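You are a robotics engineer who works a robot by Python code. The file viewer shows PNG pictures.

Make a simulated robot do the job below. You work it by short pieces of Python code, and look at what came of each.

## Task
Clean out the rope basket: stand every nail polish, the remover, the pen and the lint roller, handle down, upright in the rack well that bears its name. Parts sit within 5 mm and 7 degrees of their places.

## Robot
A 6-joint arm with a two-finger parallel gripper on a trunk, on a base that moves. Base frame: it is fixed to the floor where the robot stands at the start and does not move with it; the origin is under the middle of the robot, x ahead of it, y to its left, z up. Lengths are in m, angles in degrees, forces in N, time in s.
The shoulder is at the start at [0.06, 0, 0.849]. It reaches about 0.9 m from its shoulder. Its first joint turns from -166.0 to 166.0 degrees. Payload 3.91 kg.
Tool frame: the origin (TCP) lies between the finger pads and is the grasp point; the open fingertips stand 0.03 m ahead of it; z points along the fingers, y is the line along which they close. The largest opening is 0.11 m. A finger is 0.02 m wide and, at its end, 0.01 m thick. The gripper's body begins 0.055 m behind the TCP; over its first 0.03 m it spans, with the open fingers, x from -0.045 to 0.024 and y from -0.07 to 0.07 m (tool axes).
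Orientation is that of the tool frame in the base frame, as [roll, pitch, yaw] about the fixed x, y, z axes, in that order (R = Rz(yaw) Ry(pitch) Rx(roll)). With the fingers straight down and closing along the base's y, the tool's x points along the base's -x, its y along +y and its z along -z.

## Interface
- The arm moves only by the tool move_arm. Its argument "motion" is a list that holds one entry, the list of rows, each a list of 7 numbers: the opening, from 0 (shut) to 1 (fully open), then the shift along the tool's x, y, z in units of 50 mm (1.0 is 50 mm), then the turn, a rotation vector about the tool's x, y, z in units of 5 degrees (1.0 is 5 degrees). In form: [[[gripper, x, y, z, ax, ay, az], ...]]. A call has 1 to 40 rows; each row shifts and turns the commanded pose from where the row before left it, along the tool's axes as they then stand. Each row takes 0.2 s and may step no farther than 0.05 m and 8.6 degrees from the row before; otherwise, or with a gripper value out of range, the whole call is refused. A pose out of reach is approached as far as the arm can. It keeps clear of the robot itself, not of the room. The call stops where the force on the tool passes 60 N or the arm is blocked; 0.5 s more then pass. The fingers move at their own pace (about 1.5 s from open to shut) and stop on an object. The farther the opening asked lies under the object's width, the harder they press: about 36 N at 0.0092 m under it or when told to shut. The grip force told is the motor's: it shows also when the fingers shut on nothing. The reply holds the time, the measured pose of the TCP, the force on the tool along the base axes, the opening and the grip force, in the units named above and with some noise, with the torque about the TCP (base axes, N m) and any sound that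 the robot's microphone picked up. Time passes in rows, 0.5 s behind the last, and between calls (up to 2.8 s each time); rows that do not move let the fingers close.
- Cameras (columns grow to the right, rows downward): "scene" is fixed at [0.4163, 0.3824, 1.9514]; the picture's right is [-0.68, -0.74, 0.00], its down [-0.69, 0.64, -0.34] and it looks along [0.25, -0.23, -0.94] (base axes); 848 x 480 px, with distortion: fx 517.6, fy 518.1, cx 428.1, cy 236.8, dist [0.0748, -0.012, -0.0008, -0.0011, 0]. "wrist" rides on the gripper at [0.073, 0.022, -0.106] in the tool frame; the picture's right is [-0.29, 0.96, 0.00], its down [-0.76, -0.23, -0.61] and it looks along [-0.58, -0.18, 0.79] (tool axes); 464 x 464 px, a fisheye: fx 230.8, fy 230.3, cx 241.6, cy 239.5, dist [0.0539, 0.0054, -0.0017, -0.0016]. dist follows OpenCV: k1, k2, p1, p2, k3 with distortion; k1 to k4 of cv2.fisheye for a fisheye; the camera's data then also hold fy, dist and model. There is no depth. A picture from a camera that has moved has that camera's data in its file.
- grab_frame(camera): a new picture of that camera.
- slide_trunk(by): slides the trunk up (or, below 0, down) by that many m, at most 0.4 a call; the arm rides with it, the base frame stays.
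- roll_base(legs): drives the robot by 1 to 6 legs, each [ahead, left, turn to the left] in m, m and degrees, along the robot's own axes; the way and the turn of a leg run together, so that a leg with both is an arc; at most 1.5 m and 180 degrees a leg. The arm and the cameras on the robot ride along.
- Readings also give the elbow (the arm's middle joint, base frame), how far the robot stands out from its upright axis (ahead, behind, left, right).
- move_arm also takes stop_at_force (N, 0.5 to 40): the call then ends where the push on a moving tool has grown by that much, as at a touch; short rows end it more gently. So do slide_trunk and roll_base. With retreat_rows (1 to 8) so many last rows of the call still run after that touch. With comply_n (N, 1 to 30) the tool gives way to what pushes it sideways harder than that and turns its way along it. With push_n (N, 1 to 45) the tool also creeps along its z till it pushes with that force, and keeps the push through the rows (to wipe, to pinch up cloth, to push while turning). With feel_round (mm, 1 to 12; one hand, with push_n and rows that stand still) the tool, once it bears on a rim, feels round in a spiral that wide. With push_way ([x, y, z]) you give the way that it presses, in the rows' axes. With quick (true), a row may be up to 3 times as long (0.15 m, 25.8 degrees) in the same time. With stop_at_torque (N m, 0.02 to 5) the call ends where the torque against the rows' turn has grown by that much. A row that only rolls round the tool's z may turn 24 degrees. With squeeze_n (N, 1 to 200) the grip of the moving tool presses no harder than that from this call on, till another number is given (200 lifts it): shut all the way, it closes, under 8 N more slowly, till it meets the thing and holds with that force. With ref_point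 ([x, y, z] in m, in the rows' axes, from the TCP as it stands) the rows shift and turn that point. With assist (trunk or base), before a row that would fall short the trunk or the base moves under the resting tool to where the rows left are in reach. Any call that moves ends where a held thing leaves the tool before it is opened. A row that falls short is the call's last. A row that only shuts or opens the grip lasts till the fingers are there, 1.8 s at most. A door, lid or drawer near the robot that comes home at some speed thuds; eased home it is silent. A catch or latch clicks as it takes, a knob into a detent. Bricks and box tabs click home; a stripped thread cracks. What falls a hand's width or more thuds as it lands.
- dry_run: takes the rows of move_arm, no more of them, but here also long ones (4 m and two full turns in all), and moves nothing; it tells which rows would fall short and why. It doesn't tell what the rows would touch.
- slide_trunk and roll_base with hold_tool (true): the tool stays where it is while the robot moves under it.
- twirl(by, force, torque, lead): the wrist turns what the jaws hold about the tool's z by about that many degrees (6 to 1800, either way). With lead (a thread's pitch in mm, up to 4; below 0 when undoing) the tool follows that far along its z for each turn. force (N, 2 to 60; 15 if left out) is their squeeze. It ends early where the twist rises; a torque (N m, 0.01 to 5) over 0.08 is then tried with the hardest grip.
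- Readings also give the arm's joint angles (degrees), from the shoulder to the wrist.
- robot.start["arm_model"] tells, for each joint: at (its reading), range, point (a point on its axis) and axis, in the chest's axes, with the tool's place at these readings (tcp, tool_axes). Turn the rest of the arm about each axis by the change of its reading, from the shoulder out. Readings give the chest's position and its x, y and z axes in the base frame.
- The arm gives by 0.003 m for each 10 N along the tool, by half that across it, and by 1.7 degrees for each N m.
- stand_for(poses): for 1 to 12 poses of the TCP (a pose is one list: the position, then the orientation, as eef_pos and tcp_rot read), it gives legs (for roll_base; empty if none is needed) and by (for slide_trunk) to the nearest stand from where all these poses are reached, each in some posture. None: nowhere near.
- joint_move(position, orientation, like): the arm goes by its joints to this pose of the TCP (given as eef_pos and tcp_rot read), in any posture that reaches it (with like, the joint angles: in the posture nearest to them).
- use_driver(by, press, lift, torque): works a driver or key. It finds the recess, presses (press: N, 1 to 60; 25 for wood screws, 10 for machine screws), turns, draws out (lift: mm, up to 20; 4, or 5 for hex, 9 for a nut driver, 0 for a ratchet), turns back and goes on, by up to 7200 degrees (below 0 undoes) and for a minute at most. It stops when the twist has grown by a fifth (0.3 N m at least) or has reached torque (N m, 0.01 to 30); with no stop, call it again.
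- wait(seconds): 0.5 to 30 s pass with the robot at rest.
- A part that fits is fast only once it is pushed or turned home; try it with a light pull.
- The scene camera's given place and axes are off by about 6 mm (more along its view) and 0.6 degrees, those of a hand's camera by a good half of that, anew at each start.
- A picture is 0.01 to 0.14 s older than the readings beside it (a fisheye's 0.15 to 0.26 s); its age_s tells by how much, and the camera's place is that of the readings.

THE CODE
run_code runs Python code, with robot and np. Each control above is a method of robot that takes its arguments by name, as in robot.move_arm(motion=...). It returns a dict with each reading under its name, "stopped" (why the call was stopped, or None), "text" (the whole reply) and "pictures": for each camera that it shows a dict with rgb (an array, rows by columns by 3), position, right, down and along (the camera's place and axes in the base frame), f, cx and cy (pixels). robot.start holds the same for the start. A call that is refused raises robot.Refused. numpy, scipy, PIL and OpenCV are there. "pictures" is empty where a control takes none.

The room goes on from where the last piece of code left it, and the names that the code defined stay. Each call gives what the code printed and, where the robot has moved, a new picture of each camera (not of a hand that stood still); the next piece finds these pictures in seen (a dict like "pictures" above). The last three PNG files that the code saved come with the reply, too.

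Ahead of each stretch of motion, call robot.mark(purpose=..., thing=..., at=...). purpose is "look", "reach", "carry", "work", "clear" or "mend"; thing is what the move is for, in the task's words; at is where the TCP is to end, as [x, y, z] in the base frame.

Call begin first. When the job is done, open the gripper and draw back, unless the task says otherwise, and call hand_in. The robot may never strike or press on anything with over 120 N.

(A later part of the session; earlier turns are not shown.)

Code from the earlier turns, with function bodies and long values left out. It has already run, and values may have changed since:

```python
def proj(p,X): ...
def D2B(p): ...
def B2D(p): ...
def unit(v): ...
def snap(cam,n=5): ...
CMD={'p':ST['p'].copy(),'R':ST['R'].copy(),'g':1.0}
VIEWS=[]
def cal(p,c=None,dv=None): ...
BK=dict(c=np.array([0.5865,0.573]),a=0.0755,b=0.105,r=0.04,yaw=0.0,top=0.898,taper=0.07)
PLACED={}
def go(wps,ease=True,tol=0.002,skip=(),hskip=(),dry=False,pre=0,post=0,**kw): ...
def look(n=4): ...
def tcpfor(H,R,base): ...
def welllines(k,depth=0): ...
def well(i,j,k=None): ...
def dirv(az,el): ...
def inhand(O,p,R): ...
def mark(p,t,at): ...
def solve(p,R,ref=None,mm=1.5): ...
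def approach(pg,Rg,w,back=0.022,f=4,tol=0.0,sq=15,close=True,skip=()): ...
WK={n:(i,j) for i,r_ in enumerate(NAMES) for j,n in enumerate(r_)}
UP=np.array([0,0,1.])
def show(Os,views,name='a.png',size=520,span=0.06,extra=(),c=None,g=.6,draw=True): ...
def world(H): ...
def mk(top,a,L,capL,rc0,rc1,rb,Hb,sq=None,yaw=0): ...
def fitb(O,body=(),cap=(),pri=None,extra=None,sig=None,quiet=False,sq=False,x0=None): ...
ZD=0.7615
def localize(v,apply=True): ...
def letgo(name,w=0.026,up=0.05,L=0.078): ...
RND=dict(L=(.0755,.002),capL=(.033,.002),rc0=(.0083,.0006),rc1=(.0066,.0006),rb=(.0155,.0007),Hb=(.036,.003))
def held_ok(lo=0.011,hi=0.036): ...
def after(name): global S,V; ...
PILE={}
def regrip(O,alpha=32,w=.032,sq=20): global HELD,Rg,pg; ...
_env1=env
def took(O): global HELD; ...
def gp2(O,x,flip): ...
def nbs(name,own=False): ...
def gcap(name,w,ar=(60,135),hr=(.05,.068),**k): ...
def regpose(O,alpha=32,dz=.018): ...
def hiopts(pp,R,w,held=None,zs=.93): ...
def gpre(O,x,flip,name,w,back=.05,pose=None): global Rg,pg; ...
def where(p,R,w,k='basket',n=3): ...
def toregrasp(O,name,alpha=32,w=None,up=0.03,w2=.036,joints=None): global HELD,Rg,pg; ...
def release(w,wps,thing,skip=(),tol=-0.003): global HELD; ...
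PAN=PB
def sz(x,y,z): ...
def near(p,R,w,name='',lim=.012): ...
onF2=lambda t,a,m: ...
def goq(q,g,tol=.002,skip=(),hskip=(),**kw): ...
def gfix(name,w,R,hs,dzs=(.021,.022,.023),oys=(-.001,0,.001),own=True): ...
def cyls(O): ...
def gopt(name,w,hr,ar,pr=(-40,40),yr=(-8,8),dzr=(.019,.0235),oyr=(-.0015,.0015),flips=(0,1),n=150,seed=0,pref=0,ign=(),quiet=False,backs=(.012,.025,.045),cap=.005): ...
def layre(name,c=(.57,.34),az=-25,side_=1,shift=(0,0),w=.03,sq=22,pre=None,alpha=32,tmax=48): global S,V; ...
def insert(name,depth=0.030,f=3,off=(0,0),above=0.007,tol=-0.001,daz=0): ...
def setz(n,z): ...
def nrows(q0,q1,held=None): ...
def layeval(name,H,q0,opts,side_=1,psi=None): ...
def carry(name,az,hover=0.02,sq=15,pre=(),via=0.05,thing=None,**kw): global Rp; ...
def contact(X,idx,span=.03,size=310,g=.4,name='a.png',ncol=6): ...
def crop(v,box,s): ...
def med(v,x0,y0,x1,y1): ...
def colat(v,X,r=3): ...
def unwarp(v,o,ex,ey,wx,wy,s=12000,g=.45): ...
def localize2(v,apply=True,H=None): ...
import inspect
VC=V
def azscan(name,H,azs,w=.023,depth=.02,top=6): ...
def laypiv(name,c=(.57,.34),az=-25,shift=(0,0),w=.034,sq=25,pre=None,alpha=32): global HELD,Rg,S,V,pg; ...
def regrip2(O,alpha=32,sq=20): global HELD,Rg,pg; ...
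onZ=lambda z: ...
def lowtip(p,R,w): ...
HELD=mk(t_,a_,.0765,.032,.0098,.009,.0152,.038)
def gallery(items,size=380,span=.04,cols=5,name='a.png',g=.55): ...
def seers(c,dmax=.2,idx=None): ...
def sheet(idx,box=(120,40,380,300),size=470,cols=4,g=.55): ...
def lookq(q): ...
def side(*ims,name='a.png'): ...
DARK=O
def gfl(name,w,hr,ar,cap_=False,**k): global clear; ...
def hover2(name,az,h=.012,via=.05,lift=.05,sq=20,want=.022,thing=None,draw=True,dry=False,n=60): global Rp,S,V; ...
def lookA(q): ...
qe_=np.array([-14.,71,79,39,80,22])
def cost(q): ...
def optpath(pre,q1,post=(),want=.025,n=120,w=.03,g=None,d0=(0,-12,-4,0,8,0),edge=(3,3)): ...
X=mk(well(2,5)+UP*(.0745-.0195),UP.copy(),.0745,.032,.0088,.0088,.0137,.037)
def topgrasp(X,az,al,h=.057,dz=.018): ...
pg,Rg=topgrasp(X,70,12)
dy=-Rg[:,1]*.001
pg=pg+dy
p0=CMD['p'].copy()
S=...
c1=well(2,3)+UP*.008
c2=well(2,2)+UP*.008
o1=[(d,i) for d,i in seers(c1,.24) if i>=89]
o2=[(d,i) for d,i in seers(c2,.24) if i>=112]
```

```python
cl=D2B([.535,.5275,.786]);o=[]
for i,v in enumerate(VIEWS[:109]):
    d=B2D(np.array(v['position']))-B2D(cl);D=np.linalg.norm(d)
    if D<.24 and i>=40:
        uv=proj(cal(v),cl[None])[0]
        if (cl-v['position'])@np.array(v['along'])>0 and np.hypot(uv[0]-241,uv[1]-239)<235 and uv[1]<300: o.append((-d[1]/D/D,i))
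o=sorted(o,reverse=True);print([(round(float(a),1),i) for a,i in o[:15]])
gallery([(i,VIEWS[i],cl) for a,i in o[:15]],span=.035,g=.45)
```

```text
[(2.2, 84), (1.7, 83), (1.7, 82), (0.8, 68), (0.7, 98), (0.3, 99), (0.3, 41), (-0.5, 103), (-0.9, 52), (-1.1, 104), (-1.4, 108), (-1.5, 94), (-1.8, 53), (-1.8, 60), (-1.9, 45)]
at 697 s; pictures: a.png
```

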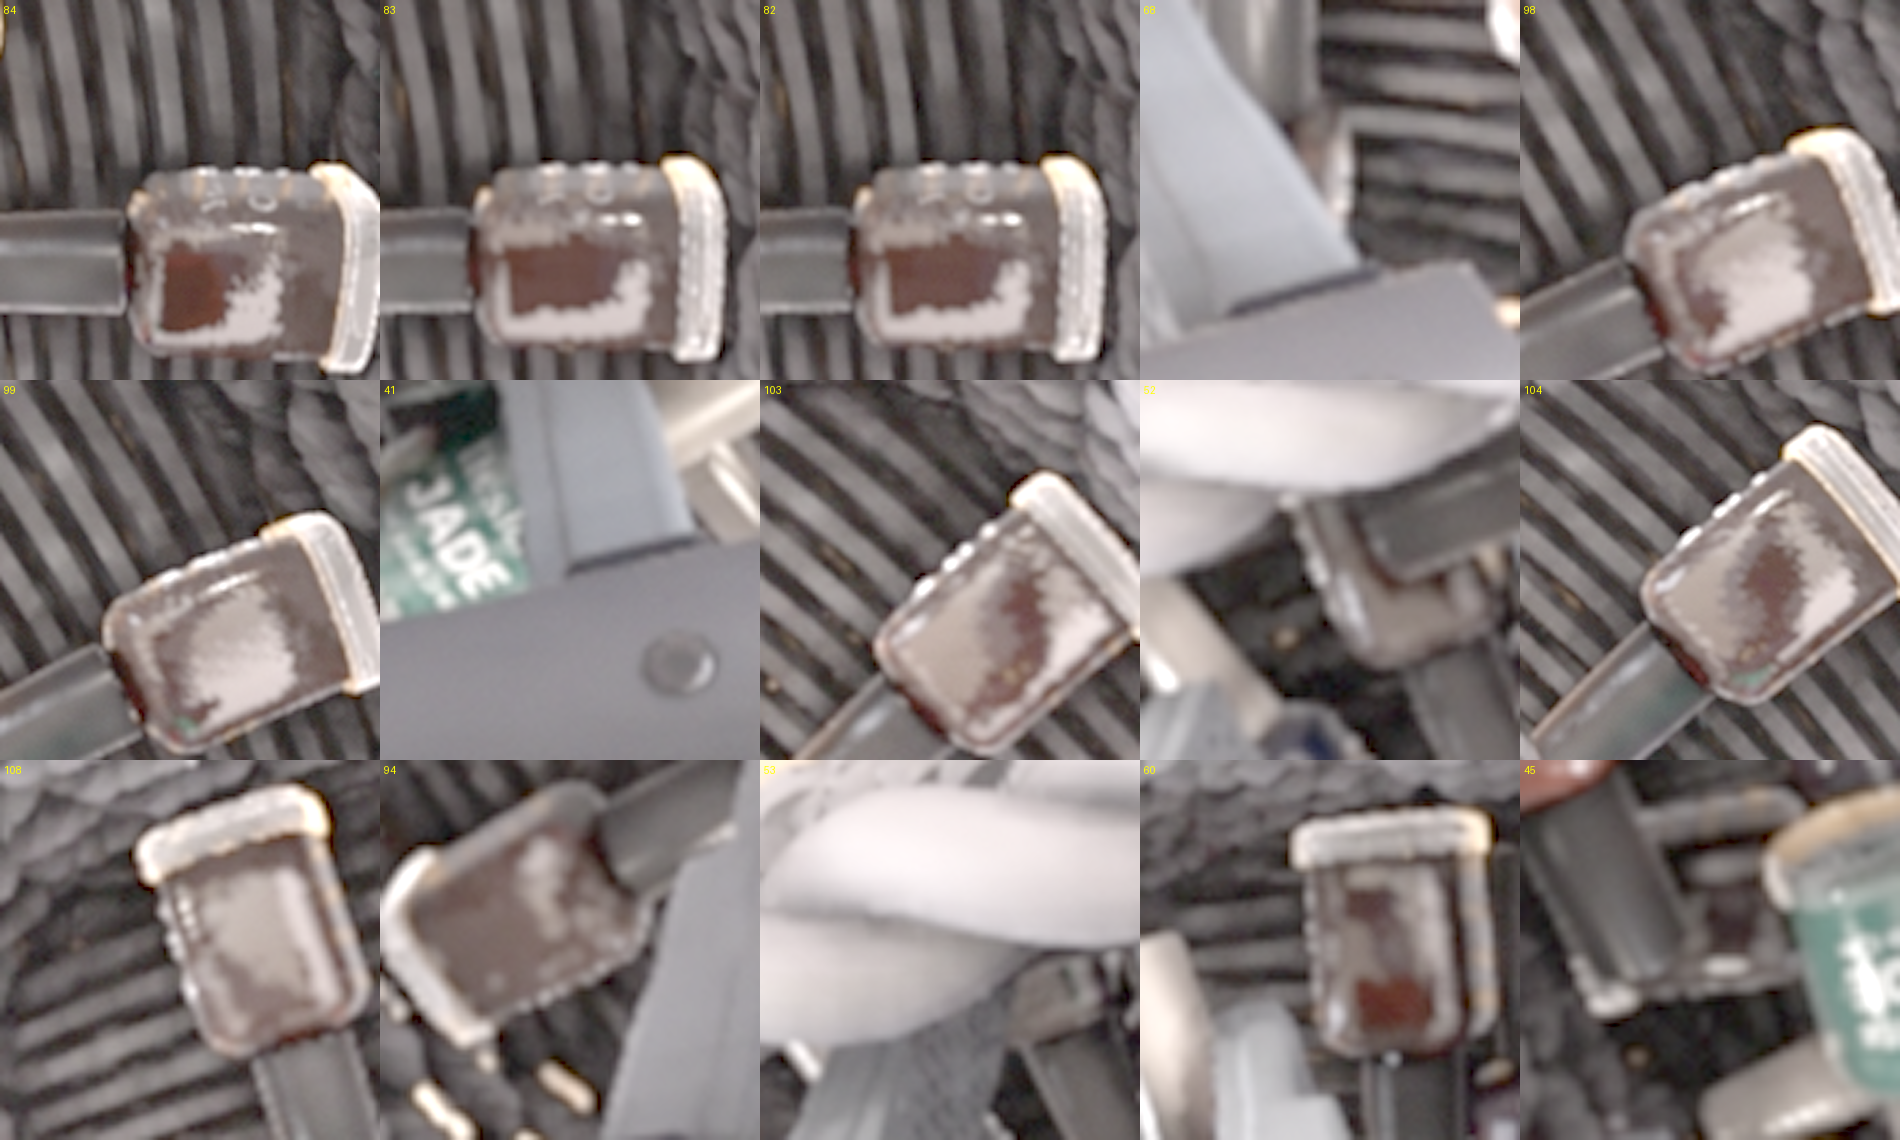

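```python
uD=D2B([1,0,0])-D2B([0,0,0]);ims=[]
for i in (84,83):
    ims.append(unwarp(VIEWS[i],D2B([.555,.5275,.806]),-UP,-uD,.04,.045,s=16000))
side(*ims,name='b.png')
def lastviews(name,i0,n=5,dz=.008):
    c=well(*WK[name])+UP*dz;o=[(d,i) for d,i in seers(c,.26) if i>=i0];return [(name[:3]+str(i),VIEWS[i],c) for d,i in o[:n]]
gallery(lastviews('BLUSH',70)+lastviews('CHERRY',102)+lastviews('GARNET',130),span=.035,g=.5)
```

```text
at 697 s; pictures: b.png, a.png
```

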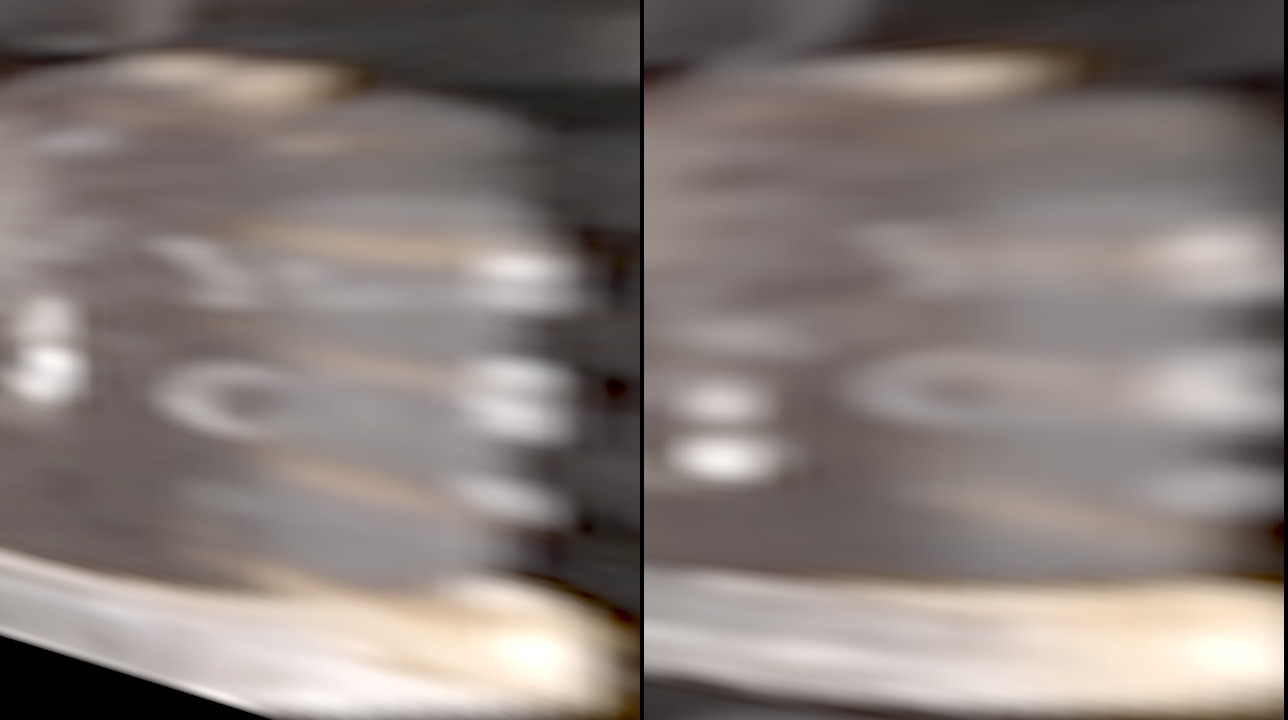

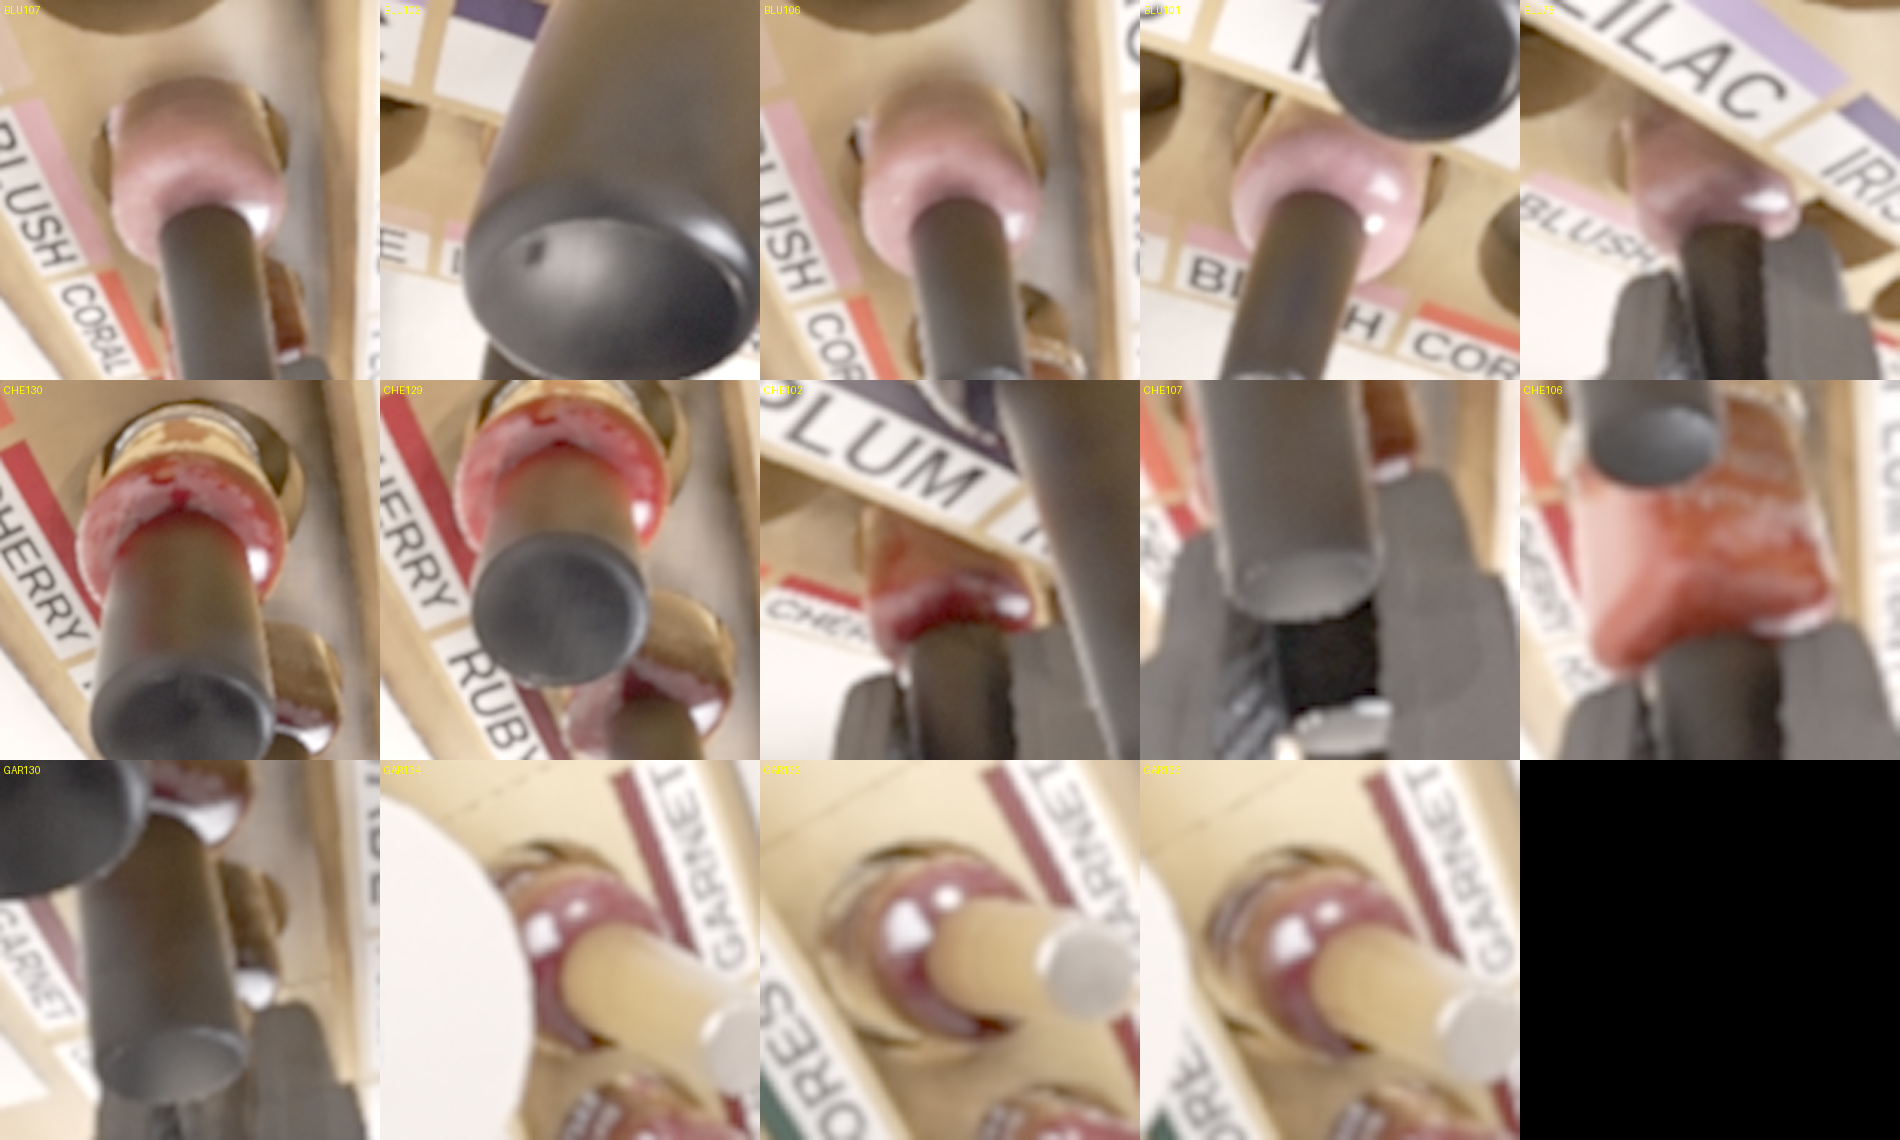

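```python
it=[]
for nm in ('RUBY','FOREST','PLUM','RUST'):
    c=well(*WK[nm])+UP*.006;o=[(d,i) for d,i in seers(c,.22) if i>=101];it+=[(nm+str(i),VIEWS[i],c) for d,i in o[:5]]+[('',VIEWS[0],c)]*0
c=well(*WK['RUBY'])+UP*.006
gallery([('R%d'%i,VIEWS[i],c) for i in (131,132,133,134,130)]+it[5:],span=.03,g=.5)
```

```text
at 697 s; pictures: a.png
```

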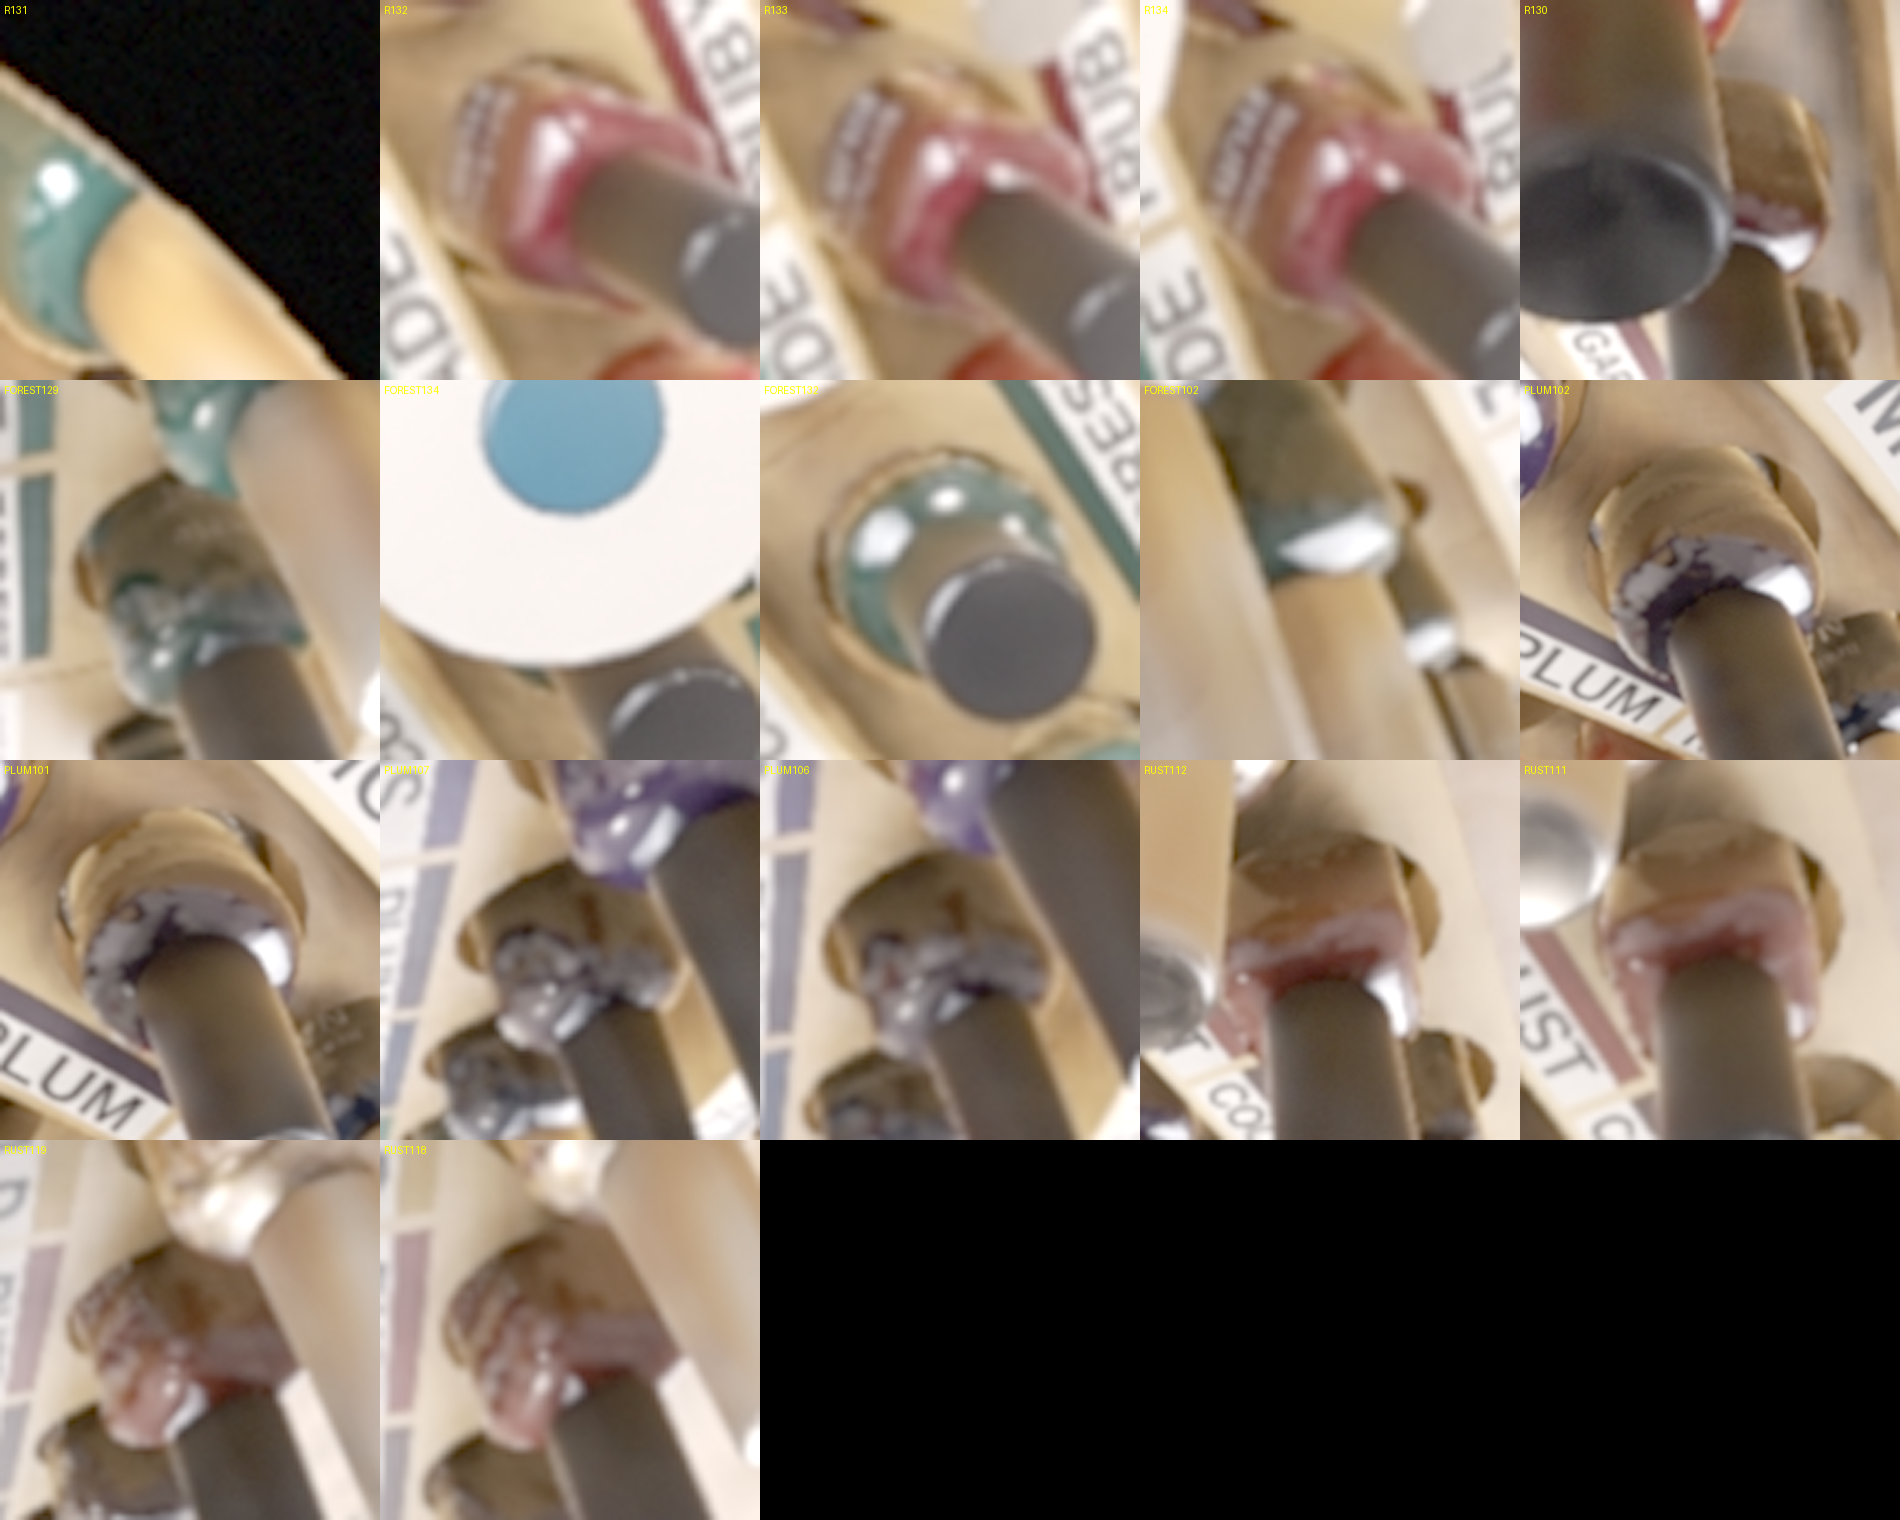

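```python
r=letgo('TOP COAT',w=.028,L=.0745)
O=DARK;pg,Rg=regpose(O,32);pp=pg-Rg[:,2]*.03+UP*.018
wl=optpath([],solve(pp,Rg,qe_),w=.036,g=.036/.11,want=.025);mark('reach','INK nail polish',pg);r=go(wl,tol=.008)
PLACED.pop('DARK');V=look(5);S=snap('scene',6);show([O],[V,S],size=700,span=.06)
```

```text
rows 5 clear 0.0166 remover finger row 1
t699 D[ 0.8783 -0.1672  0.9758] err[0.4 1.4 0.2] w0.0284 gf0 F[0.4, -0.7, -0.4] T[0.0, -0.01, 0.0] q[  35   58   50   13   74 -101]
  mid [  0. -13.  -1.   0.   3.   0.] clear 0.032 cost 18.3
  rows 18 clear 0.0222 DARK finger row 18 jmargin 35
t703 D[0.6051 0.3236 0.8232] err[-0.4  0.2  1.5] w0.0361 gf0 F[-0.5, -0.7, 0.2] T[-0.02, 0.0, -0.01] q[-14  71  80  39  80  22]
at 703 s; pictures: scene, wrist, a.png
```

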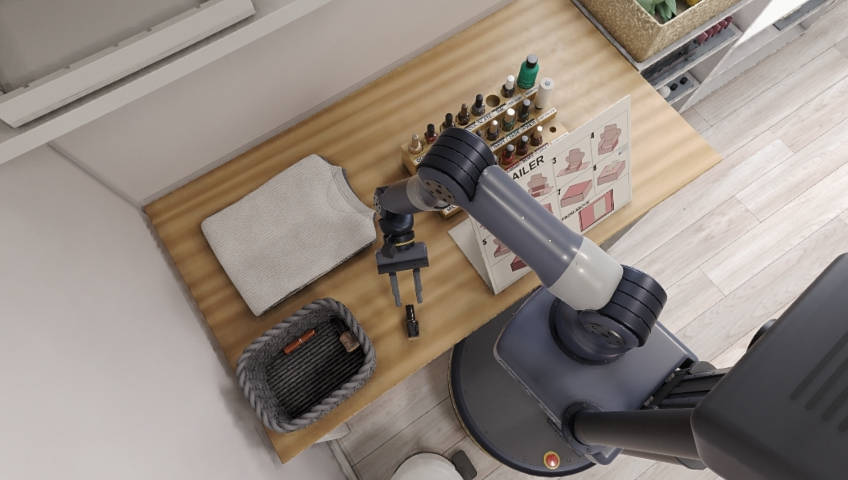

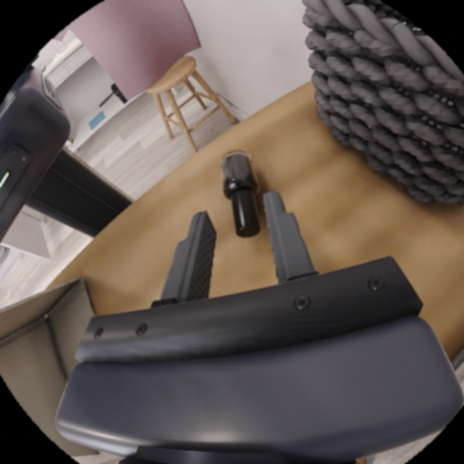

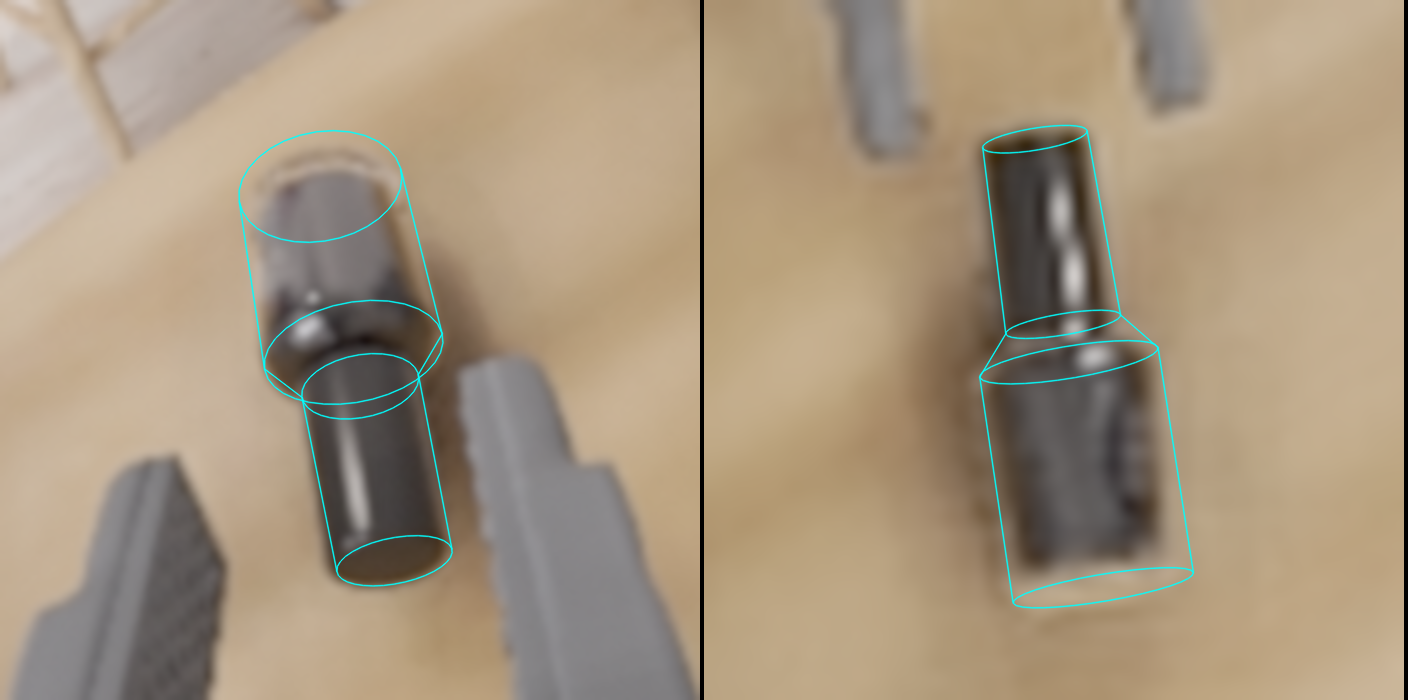

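```python
top=O['b']+O['a']*.0765;O=mk(top,unit(O['a']+UP*.025),.0765,.032,.0098,.009,.0152,.038)
r=regrip(O);print(held_ok());print(azscan('INK',HELD,range(-180,180,5),w=.026,top=6))
if held_ok(): r=hover2('INK',-90,n=80,want=.02)
```

```text
rows 7 clear 0.0038 desk finger row 7 jmargin 36
t706 D[0.5816 0.3346 0.7884] err[-0.6  0.4  0.1] w0.0326 gf0 F[-0.3, 0.4, 0.3] T[0.02, -0.01, 0.03] q[-17  74  81  42  74  20]
t706 D[0.5817 0.3344 0.7889] err[-0.3  0.1  0.6] w0.0189 gf18 F[0.5, -0.3, 2.6] T[0.06, 0.05, 0.02] q[-17  74  81  42  74  19] mean force: [-0.07, 0.08, 0.31]
True
[(13.8, -90, 'SLATE', 'finger', 57, 105), (13.6, 90, 'TOP COAT', 'finger', 84, -125), (11.8, -95, 'SLATE', 'finger', 61, 108), (11.6, -85, 'SLATE', 'finger', 53, 102), (11.5, 85, 'TOP COAT', 'finger', 80, -122), (11.3, 95, 'TOP COAT', 'finger', 87, -128)]
  mid [  3. -12. -20. -20.   4.   8.] clear 0.017
  rows 22 clear 0.0108 SLATE held row 19 jmargin 38
t712 D[ 0.88   -0.1034  0.9337] err[-1.1 -0.5  1.6] w0.0189 gf17 F[0.1, -0.2, -0.6] T[0.0, 0.0, 0.0] q[ 15  57  65 -38  60 104]
  localize: only 0 wells
at 711 s; pictures: scene, wrist, a.png
```

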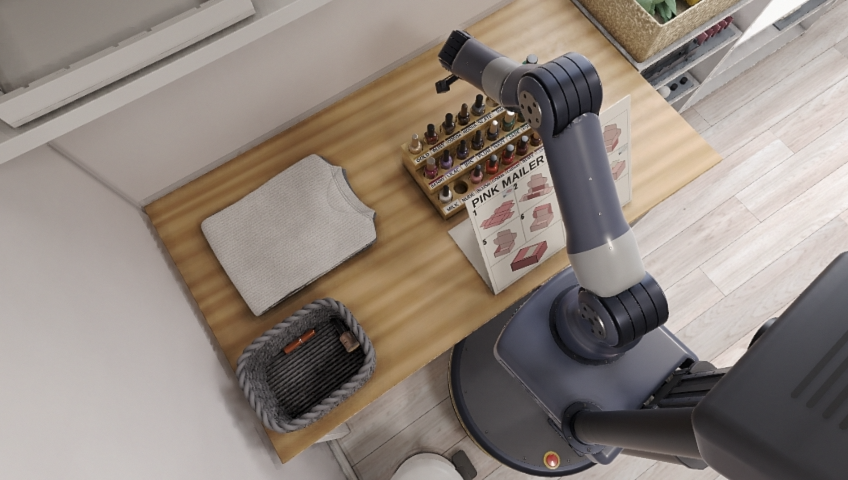

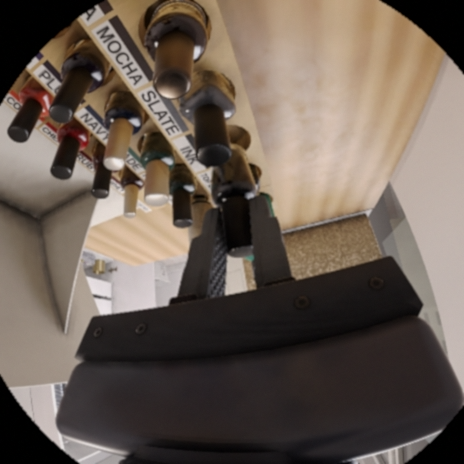

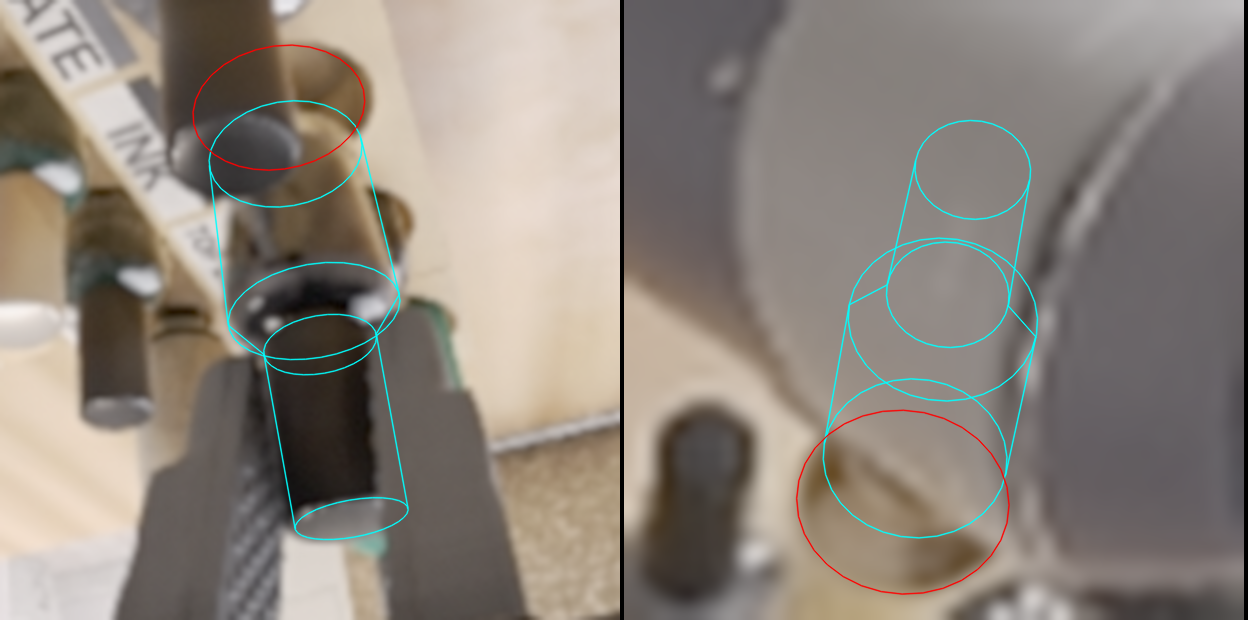

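```python
d=insert('INK',tol=-.004,depth=.027,off=(.0012,0));after('INK');SB=S;PB=[PAN[0]]
```

```text
rows 10 clear 0.0085 SLATE finger row 10 jmargin 55
t714 D[ 0.8816 -0.1037  0.9013] err[  0.8  -0.8 -31.3] w0.0189 gf17 F[0.8, 0.1, -0.3] T[0.03, -0.02, 0.03] q[ 15  60  65 -38  57 106] STOP: stopped in row 9: the force on the tool changed by as much as was asked; the commanded pose now lies on the row's line, as far along as the tool got
  base rel. well [ 0.0007 -0.0007 -0.0188]
at 714 s; pictures: scene, wrist, a.png
```

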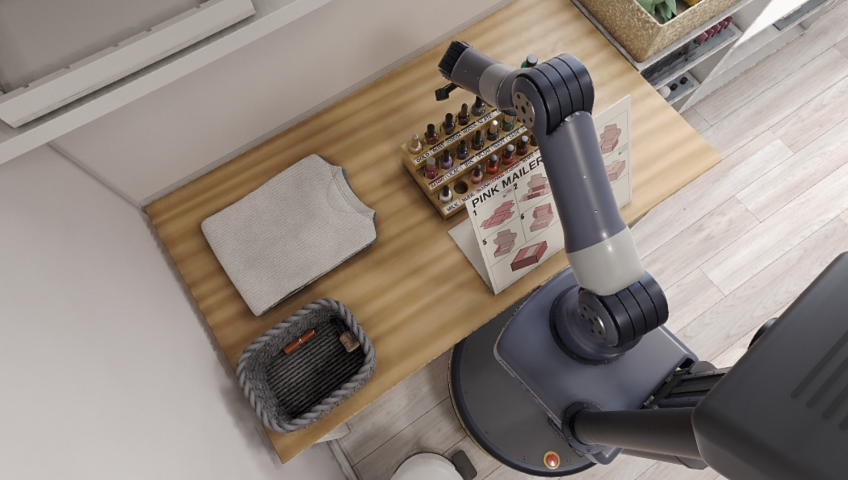

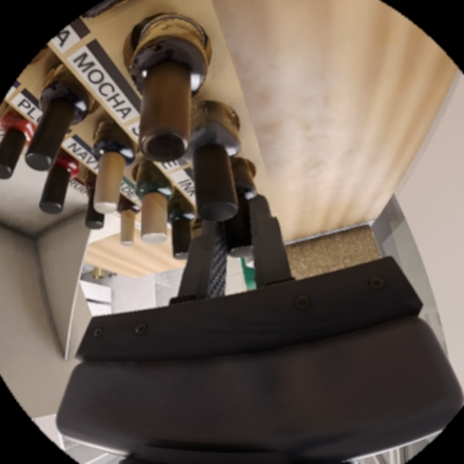

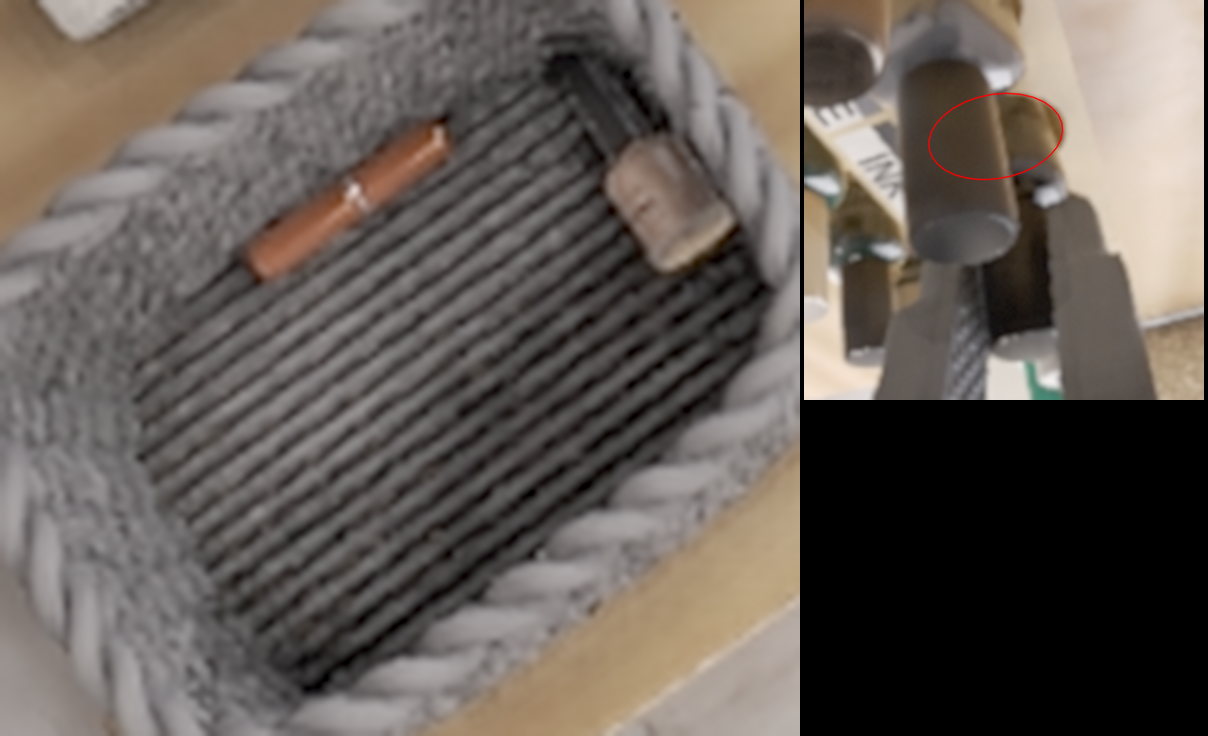

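```python
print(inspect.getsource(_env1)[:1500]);print(BK)
X=PILE['NUDE'];show([X],[VIEWS[99],VC,SB],size=620,span=.055)
```

```text
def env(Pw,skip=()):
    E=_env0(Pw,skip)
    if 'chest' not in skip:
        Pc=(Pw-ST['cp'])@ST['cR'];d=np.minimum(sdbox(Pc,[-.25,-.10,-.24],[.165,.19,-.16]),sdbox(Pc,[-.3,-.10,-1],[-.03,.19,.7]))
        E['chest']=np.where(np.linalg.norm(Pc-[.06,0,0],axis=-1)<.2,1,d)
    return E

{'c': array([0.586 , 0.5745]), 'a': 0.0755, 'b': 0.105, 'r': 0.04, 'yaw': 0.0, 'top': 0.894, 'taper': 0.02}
at 714 s; pictures: a.png
```

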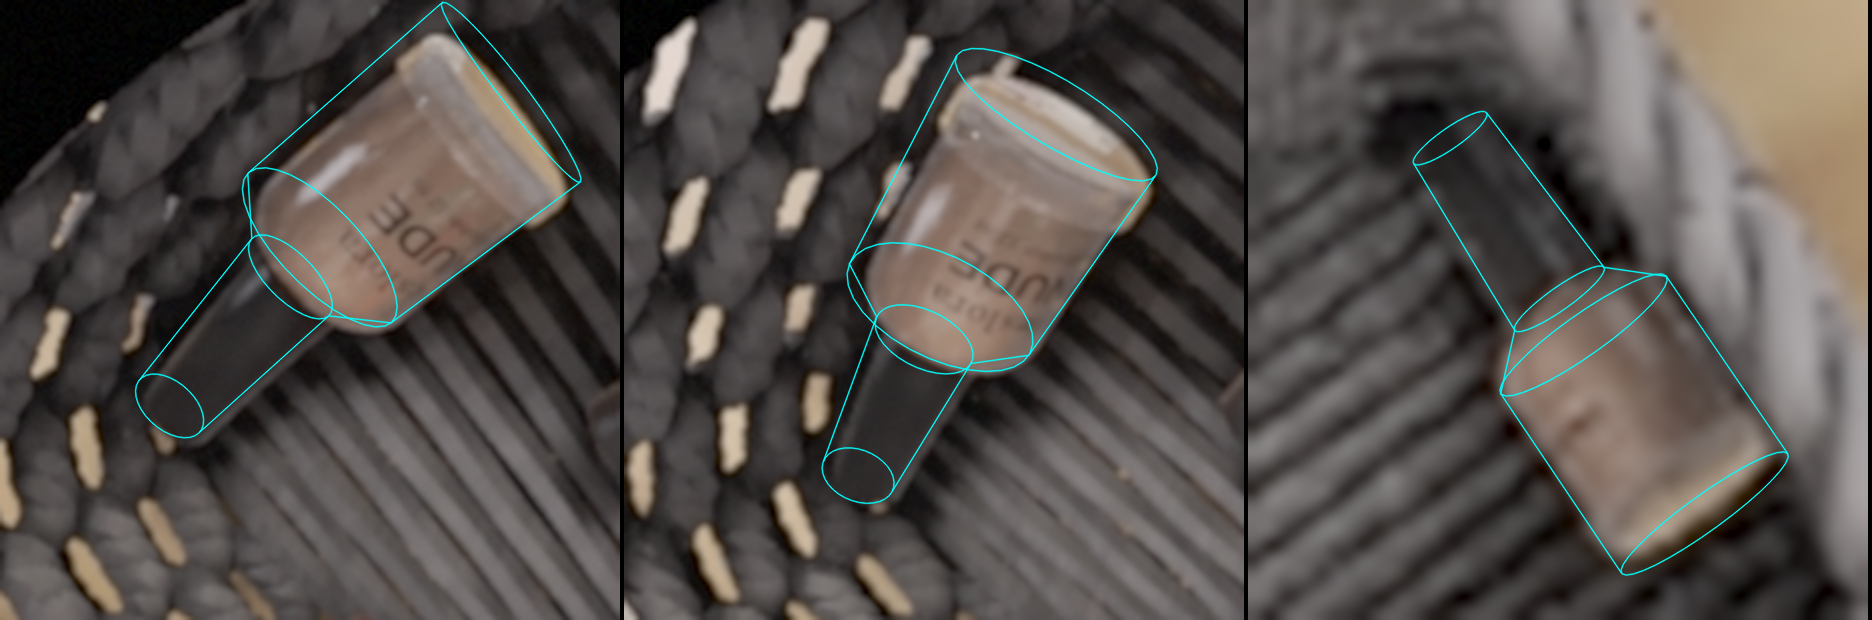

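```python
X=fitb(X,body=[(430,35),(400,60),(275,175),(570,190),(535,225),(400,325),(510,110),(975,75),(938,118),(878,240),(1155,195),(1130,232),(1040,350),(1080,105),(1497,370),(1600,530),(1660,280),(1770,430),(1705,505)],cap=[(235,262),(155,370),(140,400),(175,440),(210,432),(310,335),(868,350),(828,460),(850,503),(895,495),(960,385),(1415,165),(1490,290),(1490,120),(1580,235),(1448,130)],pri=dict(RND,L=(.0745,.001)),extra=lambda t,a,m:np.array([(t[2]-a[2]*(m['L']-.018)-.7845)/.001,a[2]/.02]),sig=(.008,.15));PILE['NUDE']=X
show([X],[VIEWS[99],VC,SB],size=620,span=.055)
gfl('NUDE',.021,(.046,.066),(60,130),True,pr=(-50,50),dzr=(.022,.028),yr=(-10,10),oyr=(-.002,.002),n=400);
```

```text
top [0.6475 0.4907 0.7862] base [0.5727 0.4884 0.7831] +- [0.4 0.4 0.9] az/el [2. 2.] {'L': np.float64(74.9), 'capL': np.float64(32.9), 'rc0': np.float64(8.6), 'rc1': np.float64(7.1), 'rb': np.float64(15.9), 'Hb': np.float64(36.3)} res [-0.2 -0.9 -3.1  1.1  0.7  0.7 -2.4  0.   1.7 -0.7  0.3  0.7 -0.3  1.3  0.  -2.1 -0.   1.4 -1.3  2.  -1.1 -0.4  0.5  1.3 -1.2  1.5 -0.2  0.8  0.3
 -1.6 -1.  -0.9  0.5  1.2 -1.1]
NUDE f0 h0.053 a89 phi-37 yaw1 dz0.0280 oy-0.0016 -> 3.6 floor finger [[-55, 83, 36, -18, 94, -113]] 0.004 floor
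NUDE f1 h0.050 a91 phi-33 yaw0 dz0.0272 oy0.0017 -> -0.2 basket body [[-55, 79, 45, -18, 85, 68]] -0.000 basket
at 714 s; pictures: a.png
```

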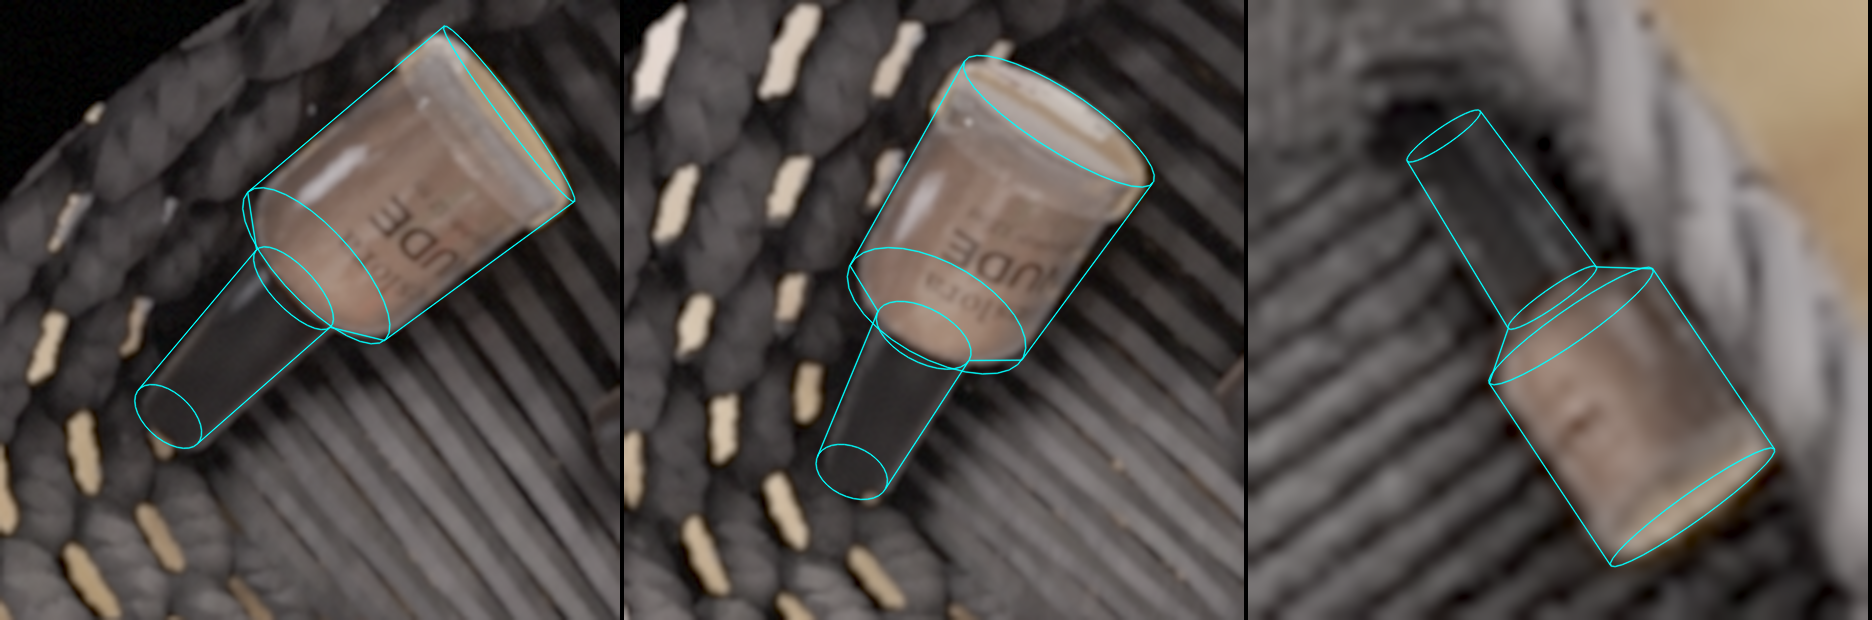

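```python
for dzr in ((.024,.025),(.025,.026),(.026,.027)):
    res=gfl('NUDE',.0215,(.048,.06),(75,105),True,pr=(-42,-20),dzr=dzr,yr=(-4,4),oyr=(-.0015,.0015),n=250,flips=(0,));p,R=gp2(X,res[0][0],0);near(p,R,.0215,'NUDE');print('  low %.4f'%lowtip(p,R,.0215))
H=inhand(X,p,R);layeval('NUDE',H,solve(p+UP*.12,R),[((.57,.34),-25,1,32),((.6,.33),0,1,32)],side_=-1)
```

```text
NUDE f0 h0.051 a88 phi-42 yaw-0 dz0.0250 oy0.0000 -> 1.2 basket finger [[-55, 87, 31, -19, 100, -114]] 0.001 basket
   desk 0.0079 finger [-0.005 -0.016  0.025  0.005] [0.6181 0.5018 0.7744]
   basket 0.0012 finger [0.005 0.016 0.025 0.005] [0.6282 0.4781 0.7959]
  low 0.7682
NUDE f0 h0.051 a86 phi-40 yaw1 dz0.0258 oy-0.0008 -> 1.7 floor finger [[-54, 87, 31, -17, 100, -114]] 0.002 floor
   desk 0.0085 finger [ 0.005 -0.016  0.025  0.005] [0.6292 0.5032 0.775 ]
   basket 0.0018 finger [0.005 0.016 0.025 0.005] [0.6286 0.4788 0.7958]
  low 0.7687
NUDE f0 h0.051 a89 phi-42 yaw-0 dz0.0270 oy-0.0002 -> 2.5 floor finger [[-55, 87, 30, -19, 100, -114]] 0.003 floor
   desk 0.0093 finger [-0.005 -0.016  0.025  0.005] [0.619  0.5033 0.7758]
   basket 0.0025 finger [0.005 0.016 0.025 0.005] [0.629  0.4797 0.7974]
  low 0.7695
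(0.57, 0.34) -25 f 1 rows 12 25 regrip clear 0.040 card arm [(16, -70, 4, 121)]
(0.6, 0.33) 0 f 1 rows 12 25 regrip clear 0.033 sweater body [(17, -70, 4, 121)]
at 714 s; pictures: none, as the robot has not moved
```

```python
Ol=mk(D2B([.585,.33,ZD+.0152]),dirv(-25,0),.075,.033,.0082,.0064,.0152,.035)
for al in (22,32): 
    p,R=regpose(Ol,al);print(al,azscan('NUDE',inhand(Ol,p,R),range(-180,180,5),w=.021,top=8))
O=X;xH=[.052,87,-38,0,.026,-.0005];near(*gp2(O,xH,0),.022,'NUDE')
r=letgo('INK',w=.028,L=.0765)
r=gpre(O,xH,0,'NUDE nail polish',.023,back=.04)
V=look(5);show([O],[V,SB],size=850,span=.055)
```

```text
22 [(8.3, 155, 'MOCHA', 'cam', 64, -164), (8.2, 150, 'BLUSH', 'finger', 63, -160), (7.5, 145, 'BLUSH', 'finger', 62, -157), (7.2, 140, 'BLUSH', 'finger', 61, -154), (7.2, 135, 'BLUSH', 'finger', 59, -151), (7.0, 130, 'rack', 'finger', 58, -148), (6.9, -130, 'MILK', 'finger', 58, 149), (6.6, -135, 'MILK', 'finger', 60, 152)]
32 [(5.9, 80, 'rack', 'finger', 45, -134), (5.9, -80, 'rack', 'finger', 45, 134), (5.5, 85, 'rack', 'finger', 48, -135), (5.5, -85, 'rack', 'finger', 48, 135), (5.3, 90, 'rack', 'finger', 50, -137), (5.3, -90, 'rack', 'finger', 51, 137), (5.2, 110, 'IRIS', 'body', 61, -143), (5.2, 105, 'IRIS', 'body', 58, -141)]
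   desk 0.0094 finger [ 0.005 -0.016  0.025  0.005] [0.6297 0.5036 0.7759]
   basket 0.0011 finger [0.005 0.016 0.025 0.005] [0.6296 0.4784 0.7956]
  rows 5 clear 0.0160 SLATE finger row 1
t716 D[ 0.8824 -0.0909  0.9709] err[ 0.8 -0.5 -1.7] w0.0277 gf0 F[-0.6, 0.6, 0.3] T[-0.02, -0.01, 0.02] q[ 13  53  64 -36  64 101]
  via [0.6047 0.531  0.93  ] (0.016513233427640554, 'basket', 'body')
  rows 39 clear 0.0121 basket body row 39 jmargin 9
t724 D[0.6247 0.5321 0.8357] err[ 0.1  1.1 -1.3] w0.0231 gf0 F[0.6, -0.2, 0.0] T[-0.01, -0.04, 0.01] q[ -55   85   26  -16  103 -115]
at 724 s; pictures: scene, wrist, a.png
```

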